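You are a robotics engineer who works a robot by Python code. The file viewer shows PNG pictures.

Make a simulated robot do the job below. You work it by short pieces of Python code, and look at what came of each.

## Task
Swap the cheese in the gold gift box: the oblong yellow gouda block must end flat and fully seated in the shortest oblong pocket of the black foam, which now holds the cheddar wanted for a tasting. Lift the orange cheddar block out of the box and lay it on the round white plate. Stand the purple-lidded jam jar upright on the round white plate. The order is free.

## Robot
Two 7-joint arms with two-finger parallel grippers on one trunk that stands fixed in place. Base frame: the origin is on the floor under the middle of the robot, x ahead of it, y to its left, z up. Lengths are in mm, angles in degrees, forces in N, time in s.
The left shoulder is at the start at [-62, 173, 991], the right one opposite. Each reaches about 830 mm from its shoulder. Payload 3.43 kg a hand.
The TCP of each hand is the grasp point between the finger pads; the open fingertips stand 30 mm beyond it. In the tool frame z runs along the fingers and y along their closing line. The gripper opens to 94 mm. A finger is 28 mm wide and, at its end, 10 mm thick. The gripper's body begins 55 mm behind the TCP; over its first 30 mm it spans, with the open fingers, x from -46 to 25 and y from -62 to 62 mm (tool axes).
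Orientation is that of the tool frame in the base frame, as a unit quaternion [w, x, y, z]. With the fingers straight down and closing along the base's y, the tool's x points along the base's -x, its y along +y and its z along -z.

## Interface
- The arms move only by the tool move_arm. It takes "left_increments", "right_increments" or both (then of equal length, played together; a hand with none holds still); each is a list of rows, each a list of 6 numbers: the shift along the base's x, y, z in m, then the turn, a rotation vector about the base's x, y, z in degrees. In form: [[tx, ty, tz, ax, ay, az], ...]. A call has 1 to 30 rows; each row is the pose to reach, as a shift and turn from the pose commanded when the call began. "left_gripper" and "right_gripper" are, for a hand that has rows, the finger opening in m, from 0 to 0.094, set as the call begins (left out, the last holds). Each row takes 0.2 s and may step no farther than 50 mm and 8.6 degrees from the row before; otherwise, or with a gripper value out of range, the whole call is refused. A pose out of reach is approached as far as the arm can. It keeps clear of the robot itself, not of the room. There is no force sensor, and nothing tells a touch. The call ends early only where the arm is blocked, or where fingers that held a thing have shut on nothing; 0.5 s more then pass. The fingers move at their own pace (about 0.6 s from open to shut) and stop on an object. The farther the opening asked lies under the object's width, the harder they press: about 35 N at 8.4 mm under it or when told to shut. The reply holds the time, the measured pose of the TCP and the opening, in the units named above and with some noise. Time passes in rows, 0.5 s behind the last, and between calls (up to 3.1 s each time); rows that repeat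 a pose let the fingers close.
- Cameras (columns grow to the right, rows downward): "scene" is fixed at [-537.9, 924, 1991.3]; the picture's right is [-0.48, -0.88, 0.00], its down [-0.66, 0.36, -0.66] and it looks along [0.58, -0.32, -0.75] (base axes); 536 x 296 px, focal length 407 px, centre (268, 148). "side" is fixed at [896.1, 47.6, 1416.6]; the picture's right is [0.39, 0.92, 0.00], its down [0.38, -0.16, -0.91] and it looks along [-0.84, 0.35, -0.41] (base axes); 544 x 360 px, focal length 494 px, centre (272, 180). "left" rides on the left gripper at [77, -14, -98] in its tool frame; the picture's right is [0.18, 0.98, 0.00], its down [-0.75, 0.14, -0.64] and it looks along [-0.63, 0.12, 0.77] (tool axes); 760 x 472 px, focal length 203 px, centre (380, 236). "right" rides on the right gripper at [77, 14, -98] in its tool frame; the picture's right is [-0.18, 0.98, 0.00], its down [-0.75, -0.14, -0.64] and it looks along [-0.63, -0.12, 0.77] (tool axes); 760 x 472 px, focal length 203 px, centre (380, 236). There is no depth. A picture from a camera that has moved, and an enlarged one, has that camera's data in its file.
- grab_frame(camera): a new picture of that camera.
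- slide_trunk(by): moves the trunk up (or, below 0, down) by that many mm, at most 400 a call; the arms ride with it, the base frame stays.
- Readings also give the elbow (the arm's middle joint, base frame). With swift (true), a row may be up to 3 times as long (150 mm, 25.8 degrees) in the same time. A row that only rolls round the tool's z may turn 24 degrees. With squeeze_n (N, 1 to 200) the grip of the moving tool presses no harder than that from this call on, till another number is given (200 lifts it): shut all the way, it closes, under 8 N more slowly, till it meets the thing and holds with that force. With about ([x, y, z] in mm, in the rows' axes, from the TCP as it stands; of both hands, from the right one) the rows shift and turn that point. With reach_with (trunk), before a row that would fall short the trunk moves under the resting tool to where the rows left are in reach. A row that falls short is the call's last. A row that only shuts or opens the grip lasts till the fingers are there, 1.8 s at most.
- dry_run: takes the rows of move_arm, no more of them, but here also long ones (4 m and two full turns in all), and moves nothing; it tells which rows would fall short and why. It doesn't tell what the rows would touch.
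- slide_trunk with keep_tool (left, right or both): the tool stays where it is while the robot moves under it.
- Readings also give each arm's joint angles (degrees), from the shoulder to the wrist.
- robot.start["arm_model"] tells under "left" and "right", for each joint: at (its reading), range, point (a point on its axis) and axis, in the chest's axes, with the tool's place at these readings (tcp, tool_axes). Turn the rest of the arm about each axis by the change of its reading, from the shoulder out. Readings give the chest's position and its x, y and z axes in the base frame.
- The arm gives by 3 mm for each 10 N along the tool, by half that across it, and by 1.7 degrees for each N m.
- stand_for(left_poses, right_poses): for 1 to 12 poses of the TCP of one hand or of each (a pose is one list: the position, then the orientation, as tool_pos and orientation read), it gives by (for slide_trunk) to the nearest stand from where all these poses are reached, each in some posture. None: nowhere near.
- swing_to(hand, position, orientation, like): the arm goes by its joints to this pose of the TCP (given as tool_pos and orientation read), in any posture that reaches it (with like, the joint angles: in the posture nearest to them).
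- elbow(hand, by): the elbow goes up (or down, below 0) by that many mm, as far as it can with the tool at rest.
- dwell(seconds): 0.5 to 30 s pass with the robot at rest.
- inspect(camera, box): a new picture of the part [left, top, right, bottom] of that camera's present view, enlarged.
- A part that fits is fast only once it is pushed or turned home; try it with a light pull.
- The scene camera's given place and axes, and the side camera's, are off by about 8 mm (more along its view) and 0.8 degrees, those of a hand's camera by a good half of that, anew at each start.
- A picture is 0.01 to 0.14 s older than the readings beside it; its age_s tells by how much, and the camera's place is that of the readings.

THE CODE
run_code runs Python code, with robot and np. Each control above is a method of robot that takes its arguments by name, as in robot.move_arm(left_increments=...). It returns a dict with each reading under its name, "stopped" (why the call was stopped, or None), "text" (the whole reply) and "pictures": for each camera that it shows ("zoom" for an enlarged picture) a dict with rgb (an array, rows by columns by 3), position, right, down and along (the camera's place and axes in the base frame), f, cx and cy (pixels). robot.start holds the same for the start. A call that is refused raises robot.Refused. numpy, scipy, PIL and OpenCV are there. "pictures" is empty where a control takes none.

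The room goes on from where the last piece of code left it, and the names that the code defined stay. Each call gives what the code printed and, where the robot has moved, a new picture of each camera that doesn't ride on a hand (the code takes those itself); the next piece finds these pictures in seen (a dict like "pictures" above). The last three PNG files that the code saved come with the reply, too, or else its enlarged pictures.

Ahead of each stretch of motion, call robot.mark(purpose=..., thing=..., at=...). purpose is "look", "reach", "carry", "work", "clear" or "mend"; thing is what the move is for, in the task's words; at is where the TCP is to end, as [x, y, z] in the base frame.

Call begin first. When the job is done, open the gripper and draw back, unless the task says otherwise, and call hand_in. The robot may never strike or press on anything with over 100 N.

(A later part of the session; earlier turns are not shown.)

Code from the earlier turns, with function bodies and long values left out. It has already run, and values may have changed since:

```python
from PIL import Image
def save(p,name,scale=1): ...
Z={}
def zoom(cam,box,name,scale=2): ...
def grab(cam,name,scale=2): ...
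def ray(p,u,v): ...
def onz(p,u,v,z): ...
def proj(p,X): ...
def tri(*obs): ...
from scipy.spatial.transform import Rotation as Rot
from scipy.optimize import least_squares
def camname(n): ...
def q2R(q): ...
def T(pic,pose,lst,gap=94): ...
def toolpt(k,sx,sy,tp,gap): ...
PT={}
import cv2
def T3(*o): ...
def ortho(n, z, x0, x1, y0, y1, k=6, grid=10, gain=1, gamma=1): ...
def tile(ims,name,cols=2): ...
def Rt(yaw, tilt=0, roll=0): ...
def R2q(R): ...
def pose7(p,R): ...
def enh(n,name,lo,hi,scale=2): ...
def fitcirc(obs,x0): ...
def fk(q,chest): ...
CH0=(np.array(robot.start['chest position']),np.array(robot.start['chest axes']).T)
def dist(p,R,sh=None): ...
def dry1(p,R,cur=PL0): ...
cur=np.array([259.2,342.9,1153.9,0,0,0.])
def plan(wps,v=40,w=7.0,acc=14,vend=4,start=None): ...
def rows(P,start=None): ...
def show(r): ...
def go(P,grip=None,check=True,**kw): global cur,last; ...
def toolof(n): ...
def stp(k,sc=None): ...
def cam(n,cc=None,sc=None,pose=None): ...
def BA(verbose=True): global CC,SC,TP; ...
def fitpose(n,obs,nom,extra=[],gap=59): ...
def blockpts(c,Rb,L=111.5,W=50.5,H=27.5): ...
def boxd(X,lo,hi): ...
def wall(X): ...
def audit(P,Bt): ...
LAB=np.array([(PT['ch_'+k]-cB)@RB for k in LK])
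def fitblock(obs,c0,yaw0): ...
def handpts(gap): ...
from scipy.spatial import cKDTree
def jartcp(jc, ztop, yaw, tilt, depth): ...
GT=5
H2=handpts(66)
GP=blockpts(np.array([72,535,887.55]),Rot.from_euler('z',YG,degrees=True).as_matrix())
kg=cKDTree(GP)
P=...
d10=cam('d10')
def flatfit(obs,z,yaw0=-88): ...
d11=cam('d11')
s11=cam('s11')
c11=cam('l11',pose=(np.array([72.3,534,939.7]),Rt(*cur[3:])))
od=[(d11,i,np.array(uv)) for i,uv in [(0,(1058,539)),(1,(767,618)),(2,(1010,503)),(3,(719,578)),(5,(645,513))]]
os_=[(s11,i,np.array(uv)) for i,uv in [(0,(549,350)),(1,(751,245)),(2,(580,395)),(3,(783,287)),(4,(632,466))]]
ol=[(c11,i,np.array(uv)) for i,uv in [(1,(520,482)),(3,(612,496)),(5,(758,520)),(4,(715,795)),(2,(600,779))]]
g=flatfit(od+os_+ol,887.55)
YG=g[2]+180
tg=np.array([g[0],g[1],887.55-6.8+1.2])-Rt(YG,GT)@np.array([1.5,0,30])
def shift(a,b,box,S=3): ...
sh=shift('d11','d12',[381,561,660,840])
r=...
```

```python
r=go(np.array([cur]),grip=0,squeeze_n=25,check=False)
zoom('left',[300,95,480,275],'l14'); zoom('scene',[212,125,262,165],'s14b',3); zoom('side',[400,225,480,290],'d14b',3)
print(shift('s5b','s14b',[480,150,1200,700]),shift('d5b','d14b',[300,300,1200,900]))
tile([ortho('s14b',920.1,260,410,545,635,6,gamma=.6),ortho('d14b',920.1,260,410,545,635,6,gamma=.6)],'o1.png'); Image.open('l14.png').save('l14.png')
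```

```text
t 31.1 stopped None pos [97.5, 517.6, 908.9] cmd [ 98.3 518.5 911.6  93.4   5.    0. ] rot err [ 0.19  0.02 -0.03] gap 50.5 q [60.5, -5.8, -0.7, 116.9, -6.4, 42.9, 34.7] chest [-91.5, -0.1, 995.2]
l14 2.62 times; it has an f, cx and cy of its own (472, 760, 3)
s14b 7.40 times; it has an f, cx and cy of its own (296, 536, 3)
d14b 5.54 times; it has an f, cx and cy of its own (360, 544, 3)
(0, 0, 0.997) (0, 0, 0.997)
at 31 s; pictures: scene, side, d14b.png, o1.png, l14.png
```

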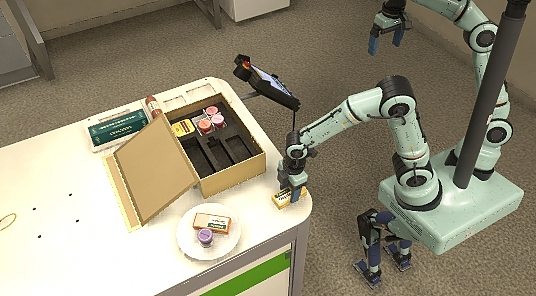

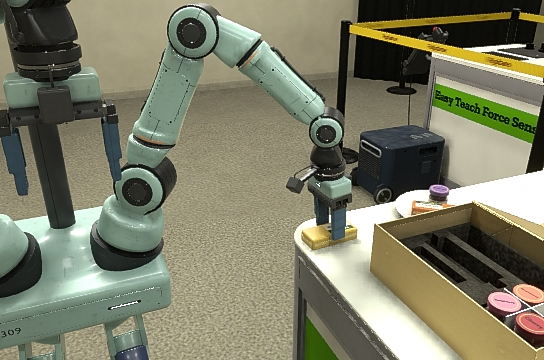

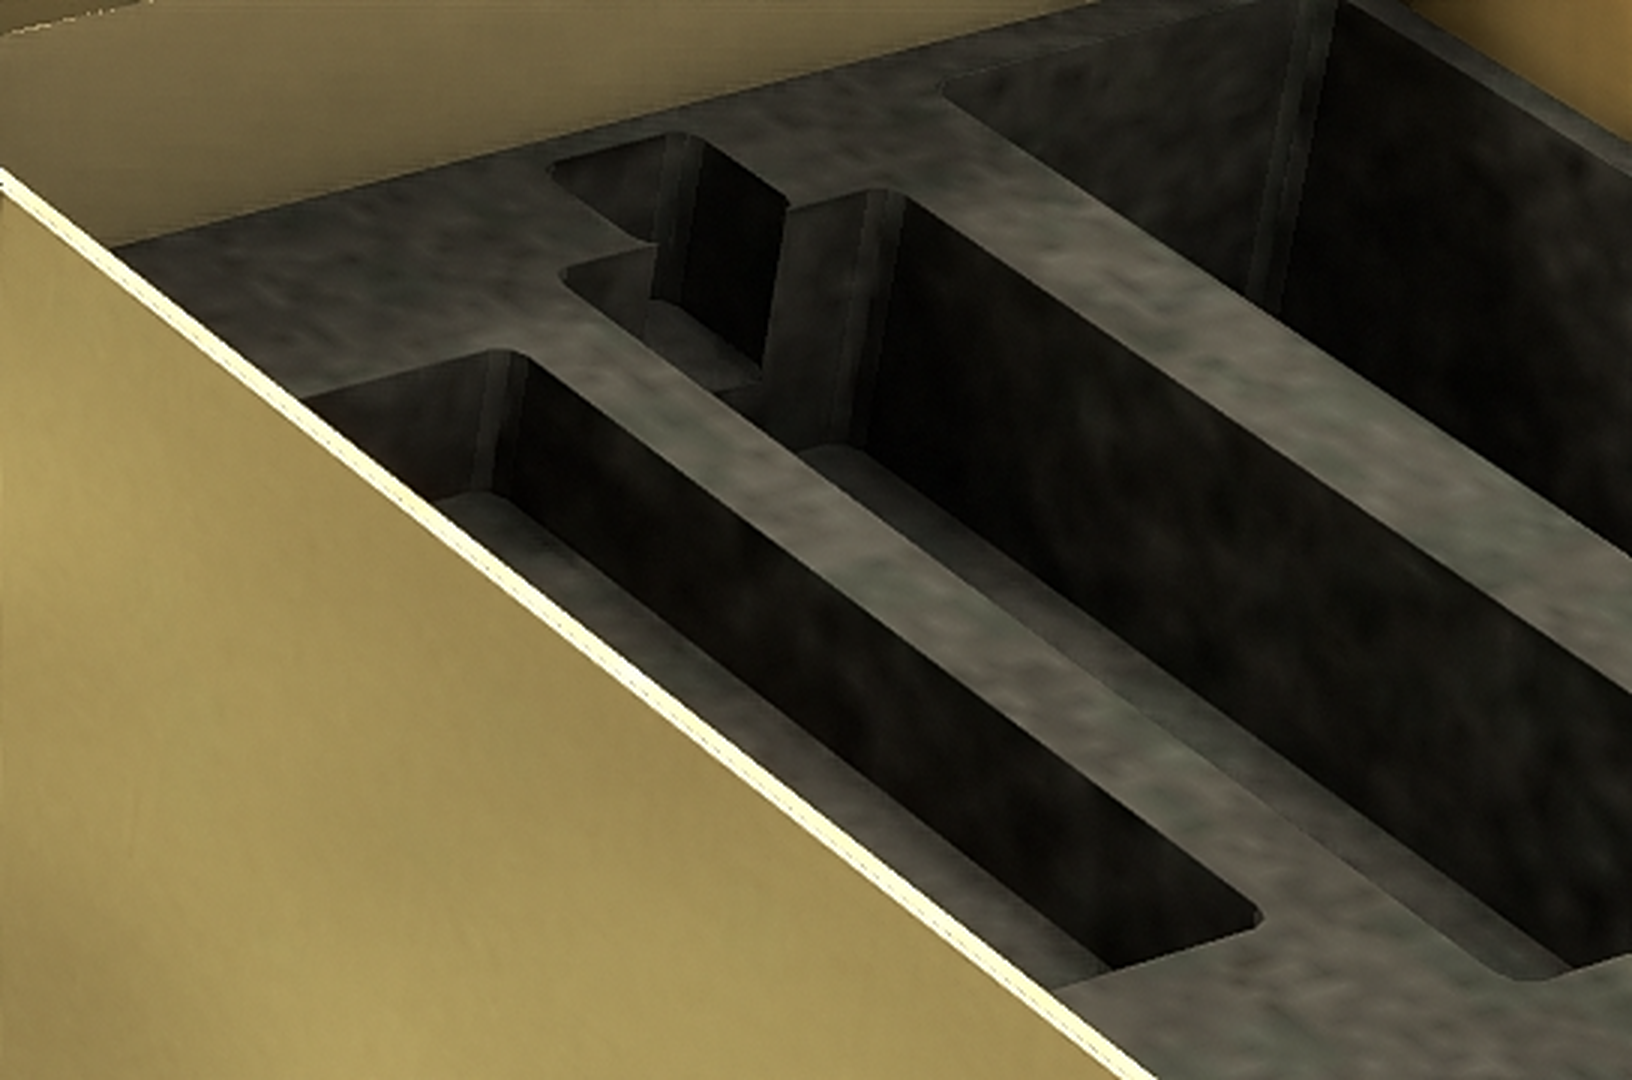

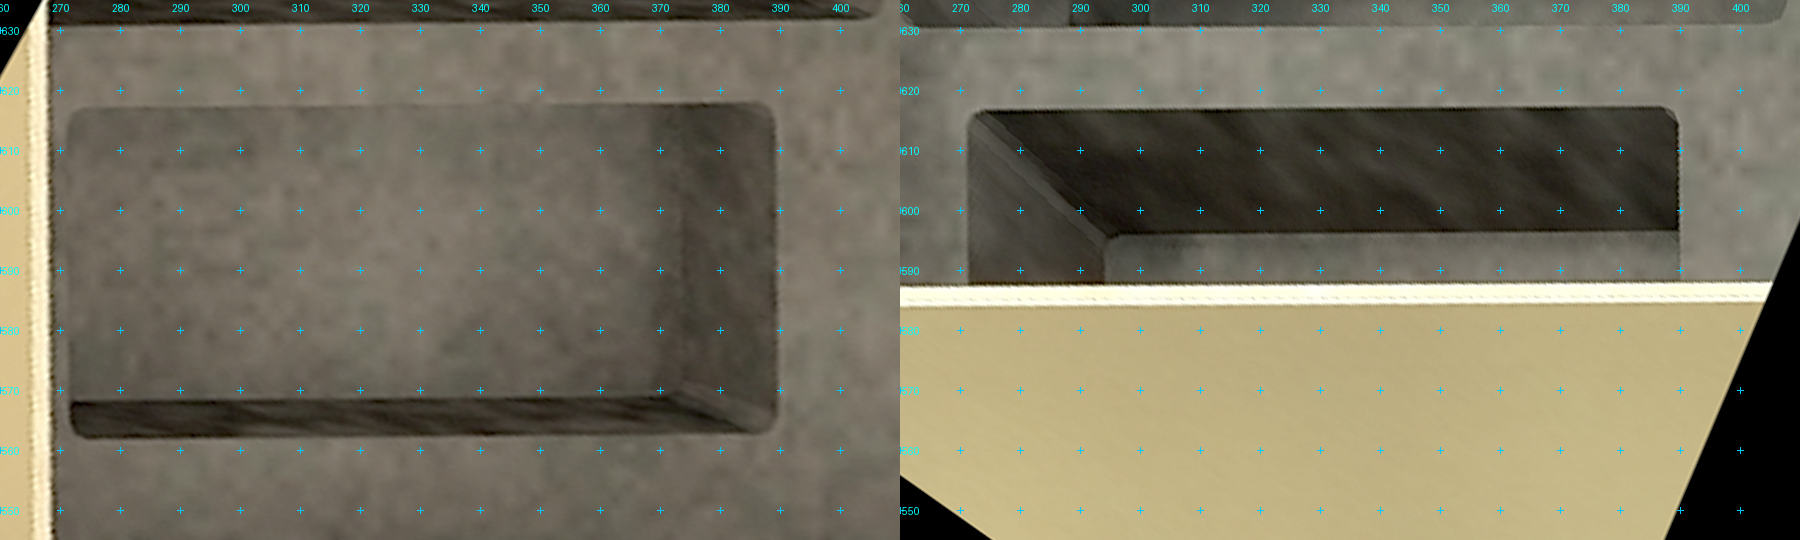

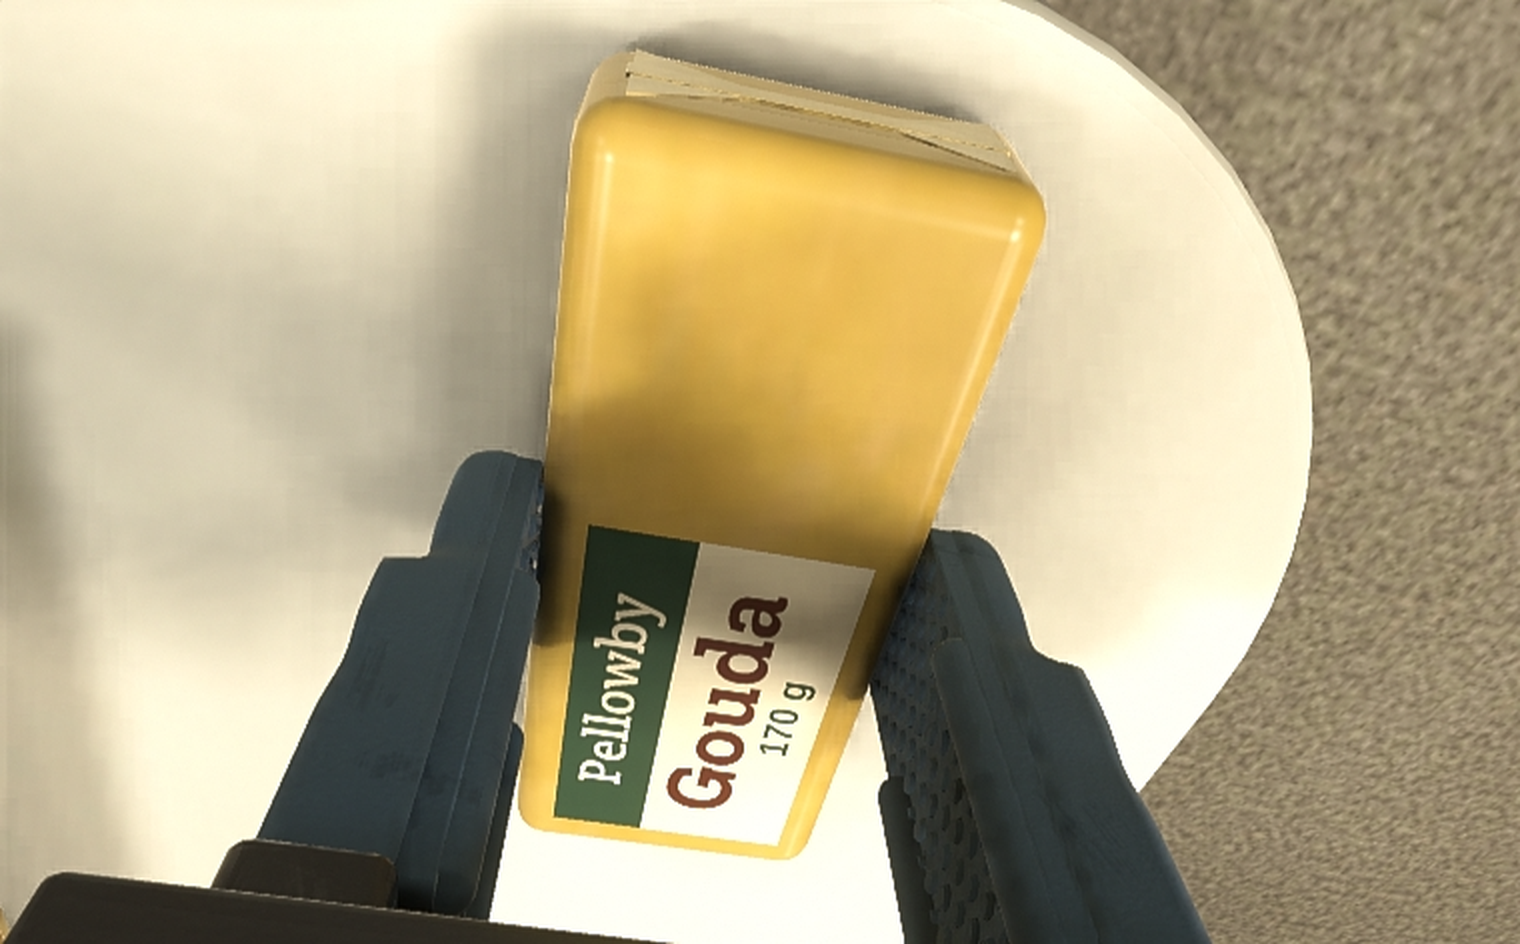

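```python
c14=cam('l14',pose=(np.zeros(3),Rt(0,GT)))
uv14=[(553,816),(589,525),(639,827),(699,542),(778,846),(875,570)]
xh=fitblock([(c14,i,np.array(uv)) for i,uv in enumerate(uv14)],[2,0,-23],180)
Rh=Rot.from_euler('ZYX',xh[3:],degrees=True).as_matrix()
print('far end top silhouette',onz(c14,665,846,xh[2]-1.2).round(1),'near end bottom',onz(c14,810,88,xh[2]-24.5).round(1))
G_t=blockpts(xh[:3],Rh,L=113)@Rt(0,GT)
assert abs(xh[1])<1.5 and abs(xh[3]-180)<1 and abs(xh[4])<1.5
YP=0.4-(xh[3]-180)*0.5
tP=np.array([330.5,589.8,928.3])-xh[:3]; print(tP,YP)
P=plan([[100,521,940,92,GT],[140,545,1015,70,GT],[215,572,1036,36,GT],[290,586,1028,8,GT],[tP[0]-4,tP[1],1003,YP,GT],[tP[0]+0.6,tP[1]+0.3,976,YP,GT]],v=36,w=7.6,acc=9,vend=2)
a=audit(P,np.vstack([G_t,handpts(50.5)])); assert a[:,0].min()>6 and a[:,1].max()<618
robot.mark(purpose='carry',thing='yellow gouda block',at=[float(x) for x in tP])
r=go(P)
zoom('left',[300,70,480,250],'l15'); zoom('scene',[212,125,262,165],'s15',3); zoom('side',[400,215,480,280],'d15',3)
print(toolof('l15')[0],fk(r['left_joint angles'],CH0)[0])
```

```text
block [  0.77  -0.26 -22.59 180.5   -0.27  -0.65] rms 0.49
far end top silhouette [ 54.7   0.8 -23.8] near end bottom [-55.2  -1.  -47.1]
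[329.73008559 590.06162134 950.89084573] 0.1494317852144832
[ 98.4 518.8 917.7  93.2   5.    0. ] wall 81 reach 388
[ 99.3 520.1 932.2  92.6   5.    0. ] wall 82 reach 395
[102.8 523.6 954.7  90.2   5.    0. ] wall 84 reach 408
[113.7 530.8 981.9  84.    5.    0. ] wall 73 reach 429
[ 127.3  538.5 1003.1   76.6    5.     0. ] wall 63 reach 450
[ 141.5  545.7 1015.8   69.3    5.     0. ] wall 44 reach 467
[ 156.5  552.3 1023.2   61.9    5.     0. ] wall 25 reach 482
[ 172.2  558.6 1029.1   54.5    5.     0. ] wall 13 reach 497
[ 188.7  564.4 1033.4   47.2    5.     0. ] wall 14 reach 511
[ 205.8  569.6 1035.7   39.8    5.     0. ] wall 18 reach 525
[ 223.5  574.1 1035.9   32.5    5.     0. ] wall 20 reach 537
[ 241.1  577.9 1034.9   25.1    5.     0. ] wall 19 reach 550
[ 259.7  581.3 1032.9   17.8    5.     0. ] wall 17 reach 562
[ 279.1  584.4 1029.9   11.2    5.     0. ] wall 14 reach 575
[ 299.2  587.2 1024.9    5.6    5.     0. ] wall 11 reach 587
[ 317.5  589.3 1013.4    1.5    5.     0. ] wall 14 reach 596
[326.9 590.1 999.5   0.1   5.    0. ] wall 13 reach 598
[329.5 590.3 987.2   0.1   5.    0. ] wall 12 reach 595
[330.3 590.4 979.3   0.1   5.    0. ] wall 9 reach 593
[330.3 590.4 976.    0.1   5.    0. ] wall 7 reach 592
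t 35.5 stopped None pos [330.2, 589.6, 975.2] cmd [330.3 590.4 976.    0.1   5.    0. ] rot err [ 0.    0.19 -0.26] gap 50.5 q [47.2, 27.2, 10.2, 50.3, -11.2, 79.6, -41.7] chest [-91.3, 0.1, 995.4]
l15 2.62 times; it has an f, cx and cy of its own (472, 760, 3)
s15 7.40 times; it has an f, cx and cy of its own (296, 536, 3)
d15 5.54 times; it has an f, cx and cy of its own (360, 544, 3)
[330.63643235 588.19291563 976.85714883] [331.11081476 589.05183598 974.85861375]
at 36 s; pictures: scene, side, l15.png, s15.png, d15.png
```

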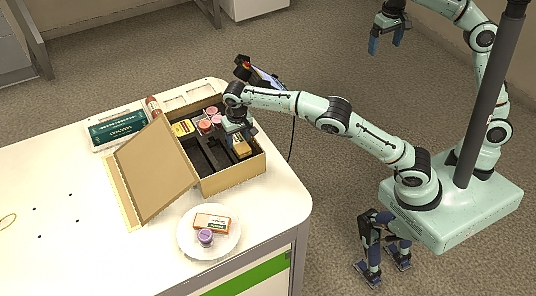

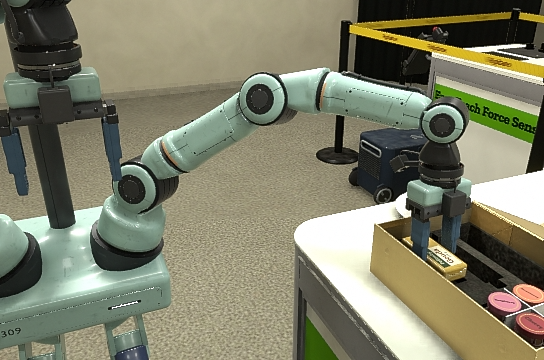

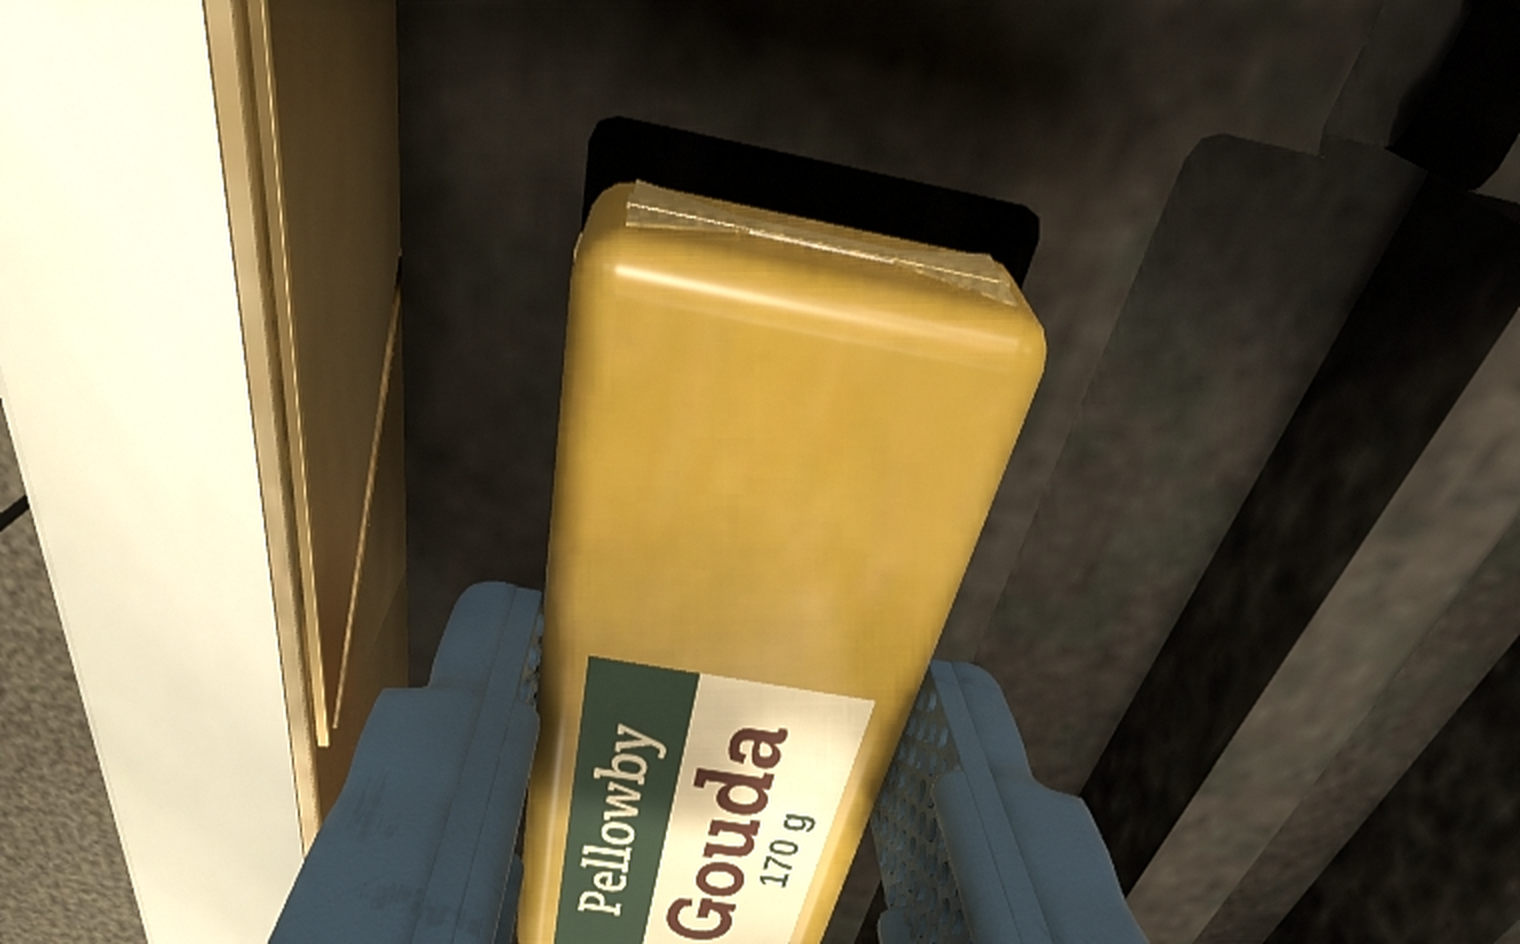

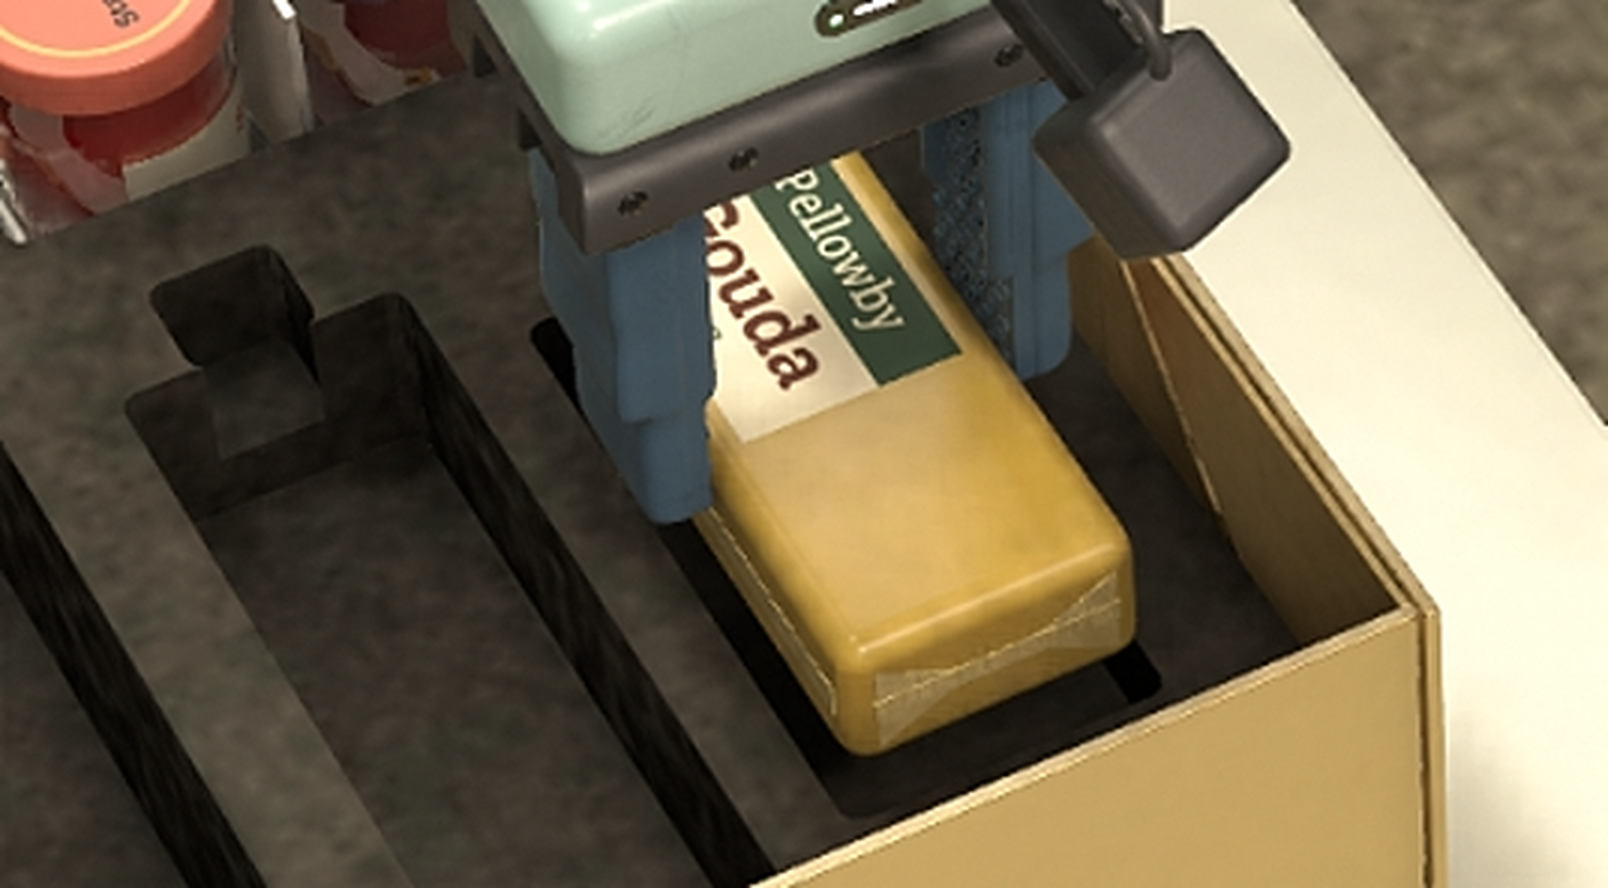

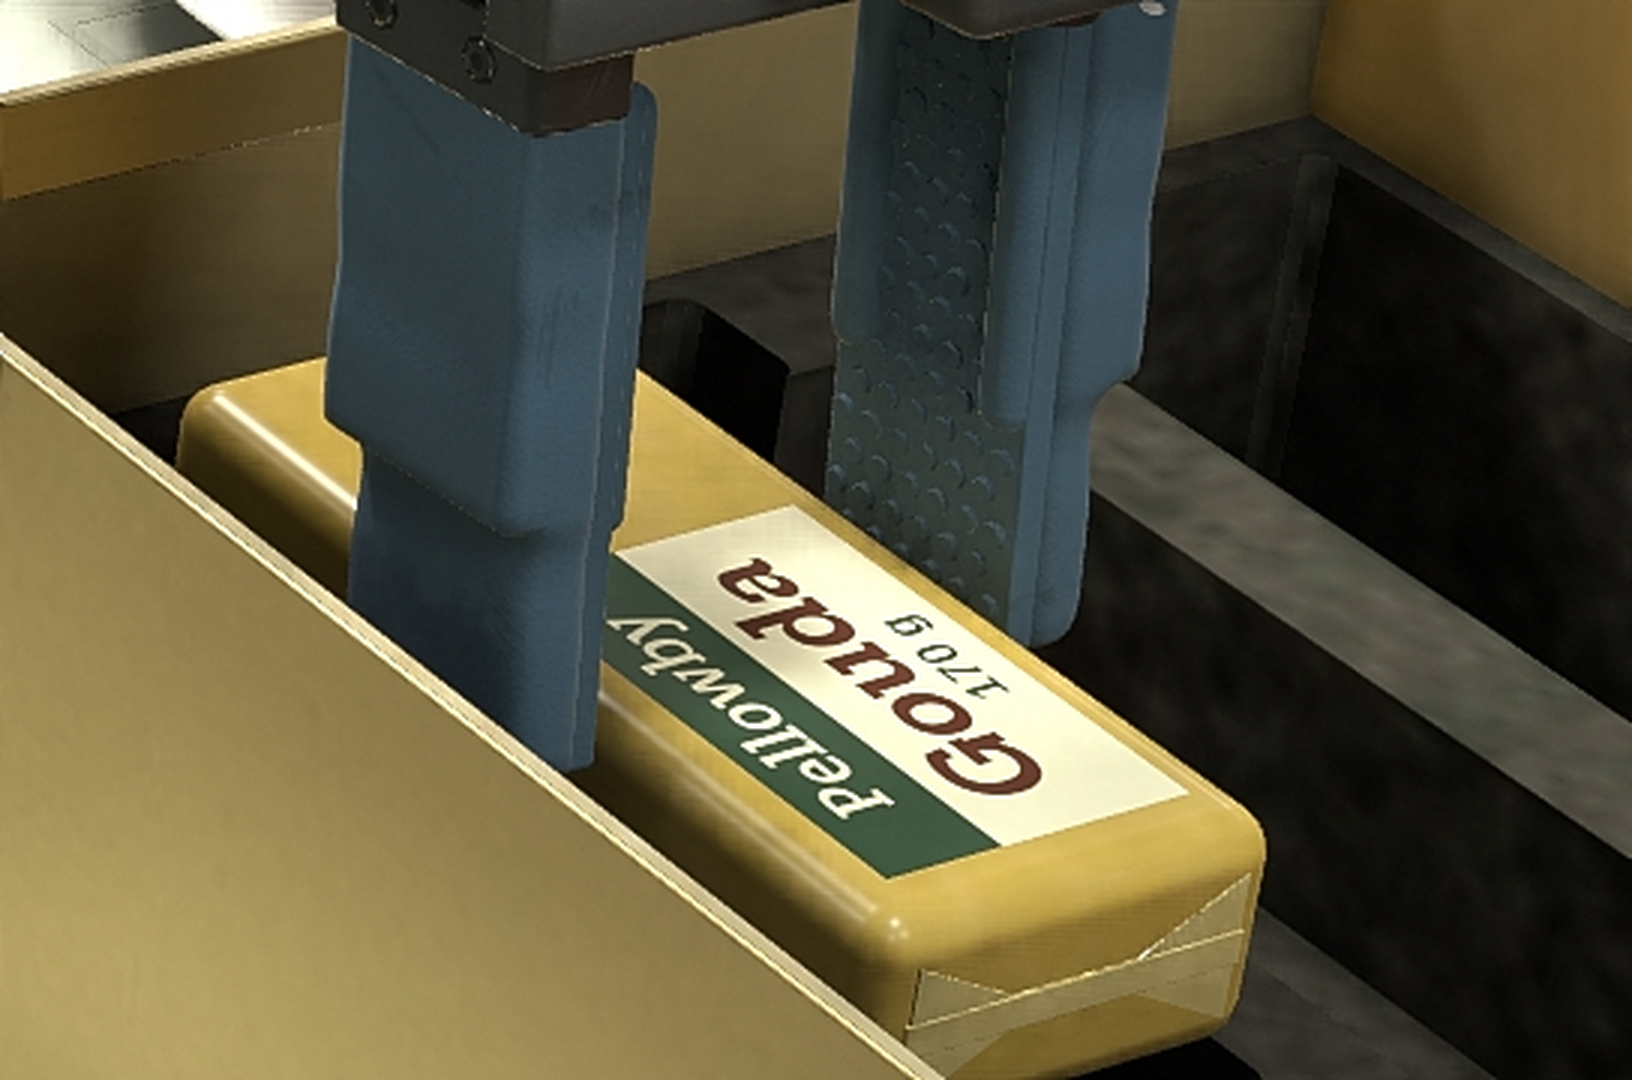

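```python
d15=cam('d15'); s15=cam('s15')
od=[(d15,i,np.array(uv)) for i,uv in [(0,(886,879)),(2,(1002,847)),(4,(1189,794)),(5,(791,506)),(3,(614,552))]]
os_=[(s15,i,np.array(uv)) for i,uv in [(1,(963,352)),(3,(880,387)),(5,(742,443))]]
x15=fitblock(od+os_,[331,589,952],180)
ps=(x15[:3]-xh[:3],Rt(0,4.85)); c15=cam('l15',pose=ps)
print('tool',ps[0].round(1),'pocket edges seen from hand',[onz(c15,u,v,920.1).round(1)[:2] for u,v in[(820,161),(586,190),(1030,265)]],onz(c15,1322,157,920.1).round(1),PT['mp_notch'].round(1))
```

```text
block [331.87 588.69 952.23 180.37  -0.47   0.24] rms 0.95
tool [331.1 589.  974.8] pocket edges seen from hand [array([271.4, 588.5]), array([279.5, 561.8]), array([277.1, 617. ])] [260.  645.8 920.1] [260.1 645.7 920.1]
at 36 s; pictures: none, as the robot has not moved
```

```python
P=plan([[cur[0]-0.6,cur[1]+0.9,cur[2]-5,YP,GT-0.3],[cur[0]-0.6,cur[1]+0.9,cur[2]-24.6,YP,GT-0.3]],v=7,acc=4,vend=2); print(P[:,:3].round(1))
r=go(P)
zoom('left',[300,95,480,275],'l16'); zoom('scene',[212,125,262,165],'s16',3); zoom('side',[400,225,480,290],'d16',3)
print(toolof('l16')[0],fk(r['left_joint angles'],CH0)[0])
```

```text
[[329.9 591.1 972.9]
 [329.7 591.3 967.2]
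 [329.7 591.3 961.3]
 [329.7 591.3 956.4]
 [329.7 591.3 953.1]
 [329.7 591.3 951.4]]
t 37.1 stopped None pos [329.9, 590.5, 951.3] cmd [329.7 591.3 951.4   0.1   4.7   0. ] rot err [ 0.   -0.23 -0.15] gap 50.5 q [48.1, 27.3, 10.0, 54.5, -10.8, 75.2, -41.9] chest [-91.4, -0.1, 995.4]
l16 2.62 times; it has an f, cx and cy of its own (472, 760, 3)
s16 7.40 times; it has an f, cx and cy of its own (296, 536, 3)
d16 5.54 times; it has an f, cx and cy of its own (360, 544, 3)
[329.32744147 589.79409124 952.66117929] [329.00610716 590.30613111 951.33427125]
at 37 s; pictures: scene, side, l16.png, s16.png, d16.png
```

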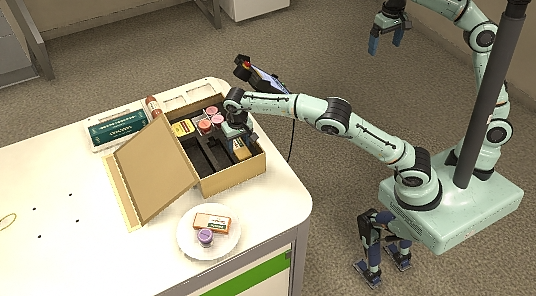

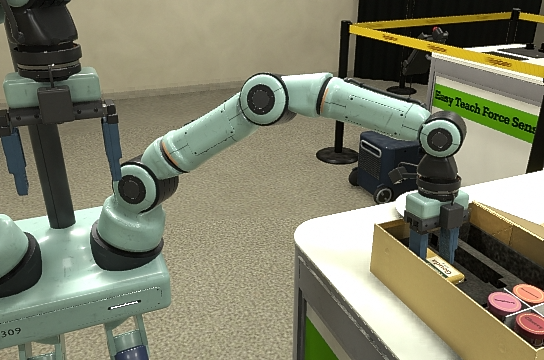

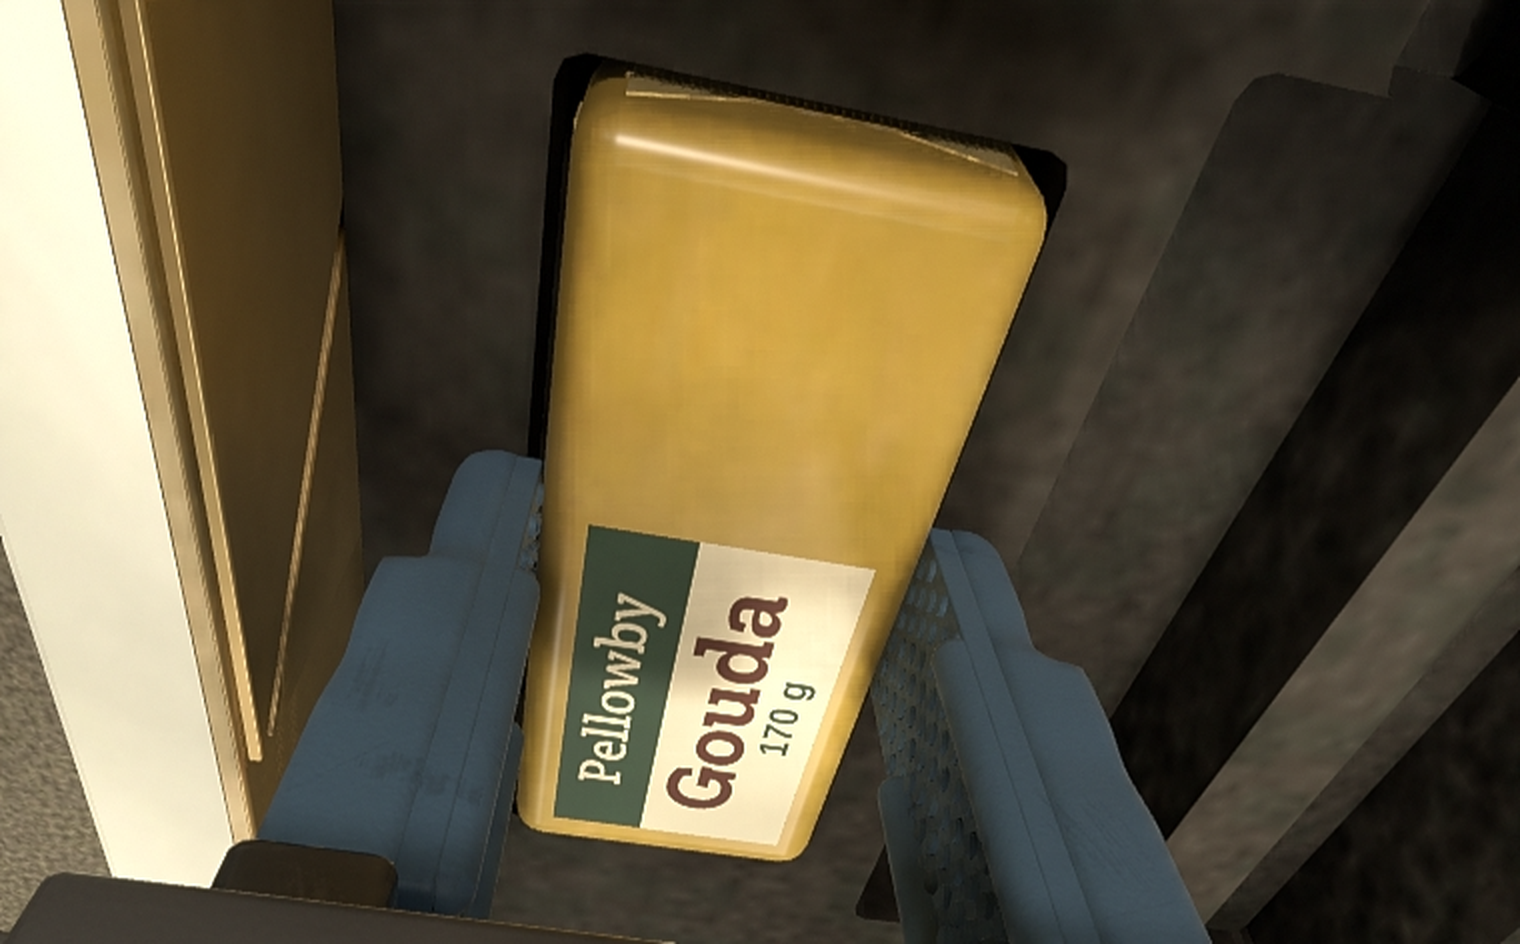

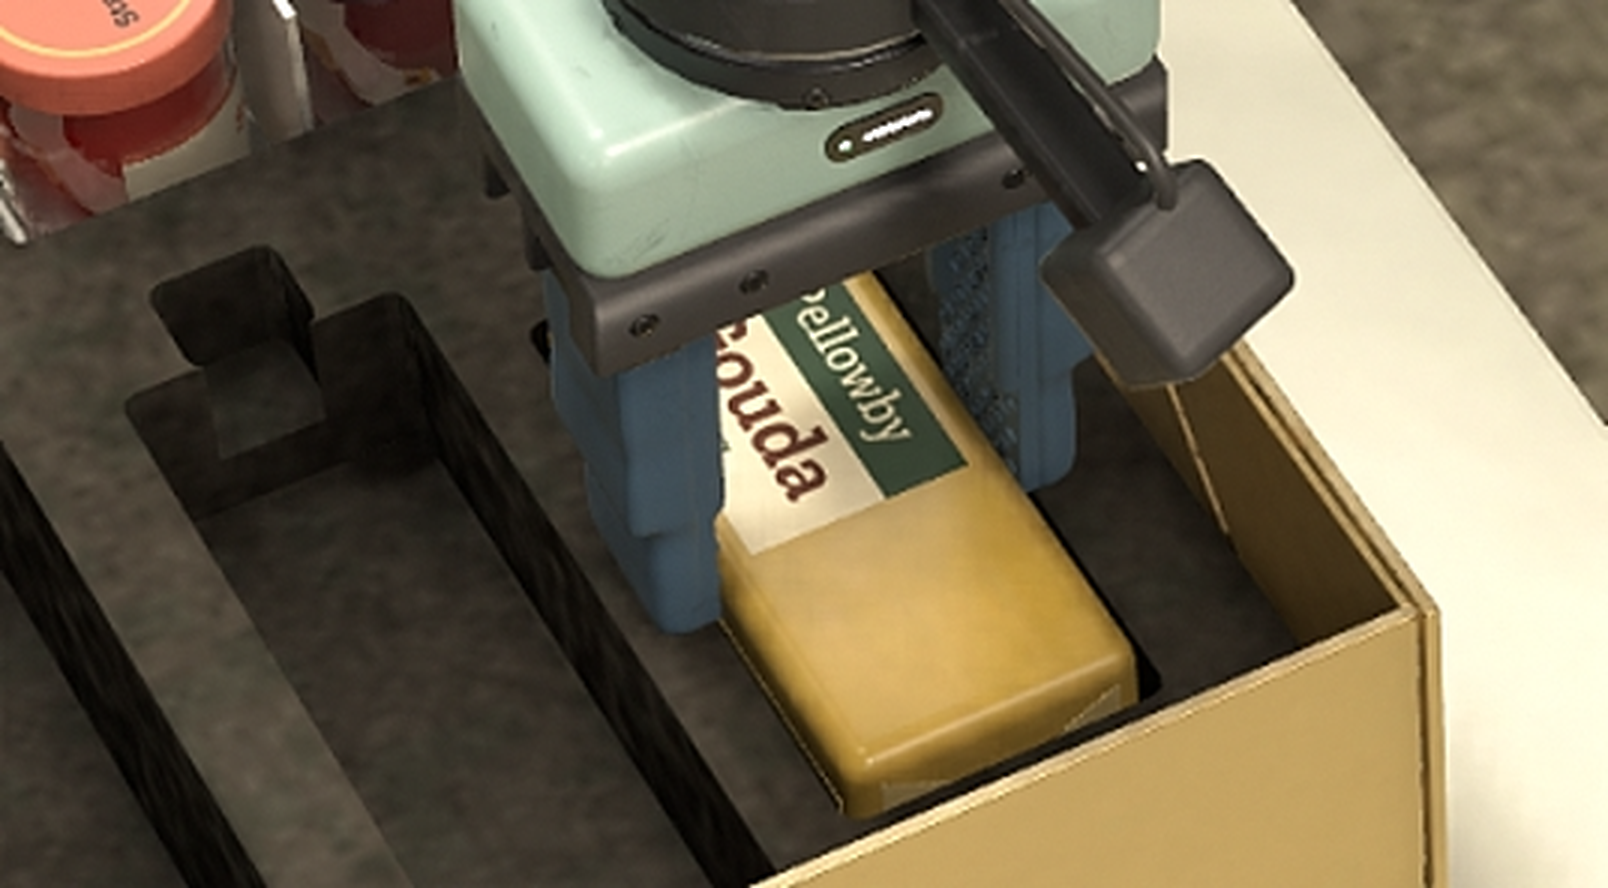

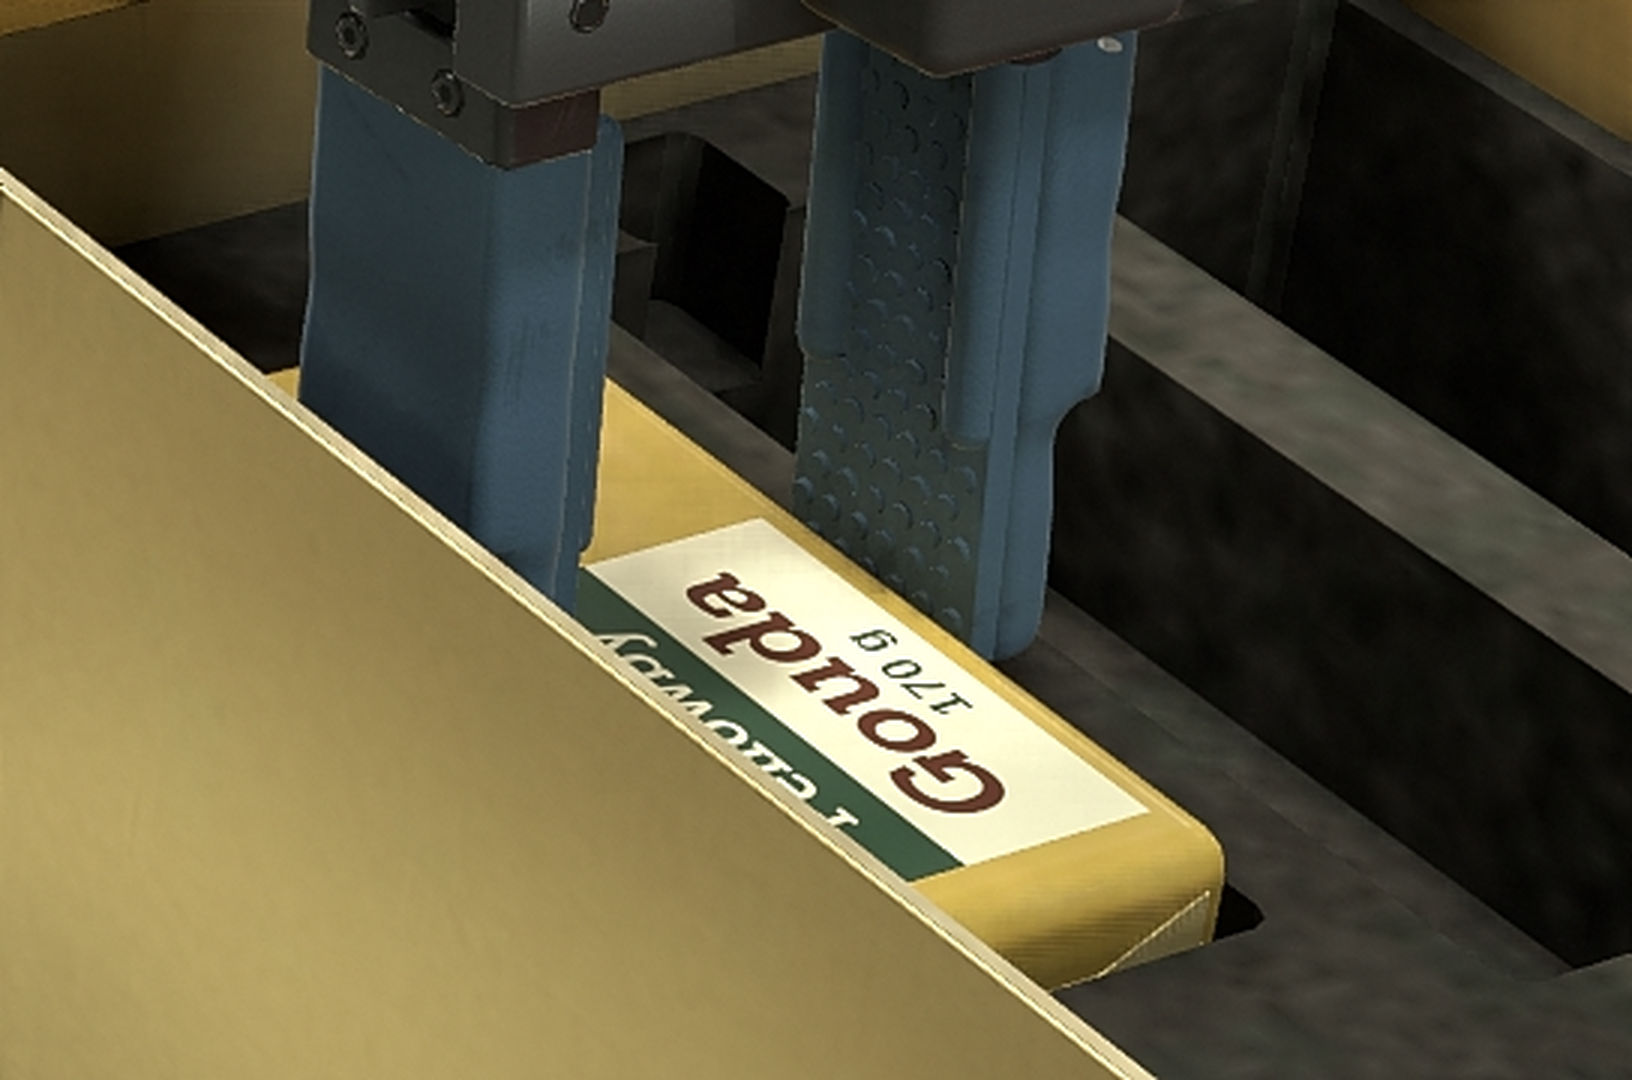

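```python
d16=cam('d16'); s16=cam('s16')
x16=fitblock([(d16,i,np.array(uv)) for i,uv in [(2,(965,865)),(4,(1150,811)),(5,(758,519)),(3,(583,566))]]+[(s16,i,np.array(uv)) for i,uv in [(1,(969,465)),(3,(887,498)),(5,(752,555))]],[331,589,928],180)
assert x16[2]<930
P=plan([[329,591,985,YP,GT-0.3],[322,588,1020,YP,GT],[285,535,1075,YP,GT]],v=34,acc=10,vend=3)
a=audit(P,handpts(58)); assert a[:,0].min()>3 and a[:,1].max()<618
robot.mark(purpose='clear',thing='yellow gouda block',at=[285,535,1075])
r=go(np.array([cur]),grip=58,check=False)
r=go(P)
zoom('scene',[165,185,255,268],'s17p',3); print('plate',shift('s9','s17p',[450,200,1140,810]))
zoom('scene',[212,125,262,165],'s17',3); zoom('side',[400,225,480,290],'d17',3); zoom('side',[385,165,485,230],'d17p',3)
```

```text
block [329.93 590.01 928.62 180.39  -0.17   0.25] rms 1.07
[329.7 591.2 958.3   0.1   4.7   0. ] wall 4 reach 587
[329.3 591.1 975.2   0.1   4.7   0. ] wall 4 reach 592
[ 326.8  590.2 1001.8    0.1    4.8    0. ] wall 9 reach 599
[ 317.9  584.7 1031.1    0.1    5.     0. ] wall 16 reach 600
[ 307.7  571.5 1050.8    0.1    5.     0. ] wall 41 reach 594
[ 298.7  557.4 1062.8    0.1    5.     0. ] wall 58 reach 585
[ 291.7  546.  1069.8    0.1    5.     0. ] wall 69 reach 576
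[ 287.   538.4 1073.5    0.1    5.     0. ] wall 77 reach 571
[ 285.   535.  1075.     0.1    5.     0. ] wall 81 reach 568
t 37.6 stopped None pos [328.5, 589.1, 952.3] cmd [329.7 591.3 951.4   0.1   4.7   0. ] rot err [ 0.   -0.11 -0.15] gap 57.6 q [48.1, 27.1, 10.0, 54.9, -10.8, 75.0, -41.8] chest [-91.5, -0.2, 995.4]
t 39.9 stopped None pos [284.4, 533.7, 1073.9] cmd [ 285.   535.  1075.     0.1    5.     0. ] rot err [ 0.    0.07 -0.26] gap 57.7 q [46.4, 9.3, 10.1, 62.9, -8.9, 84.7, -40.2] chest [-91.4, -0.1, 995.3]
s17p 3.57 times; it has an f, cx and cy of its own (296, 536, 3)
plate (0, 0, 0.999)
s17 7.40 times; it has an f, cx and cy of its own (296, 536, 3)
d17 5.54 times; it has an f, cx and cy of its own (360, 544, 3)
d17p 5.44 times; it has an f, cx and cy of its own (360, 544, 3)
at 40 s; pictures: scene, side, s17.png, d17.png, d17p.png
```

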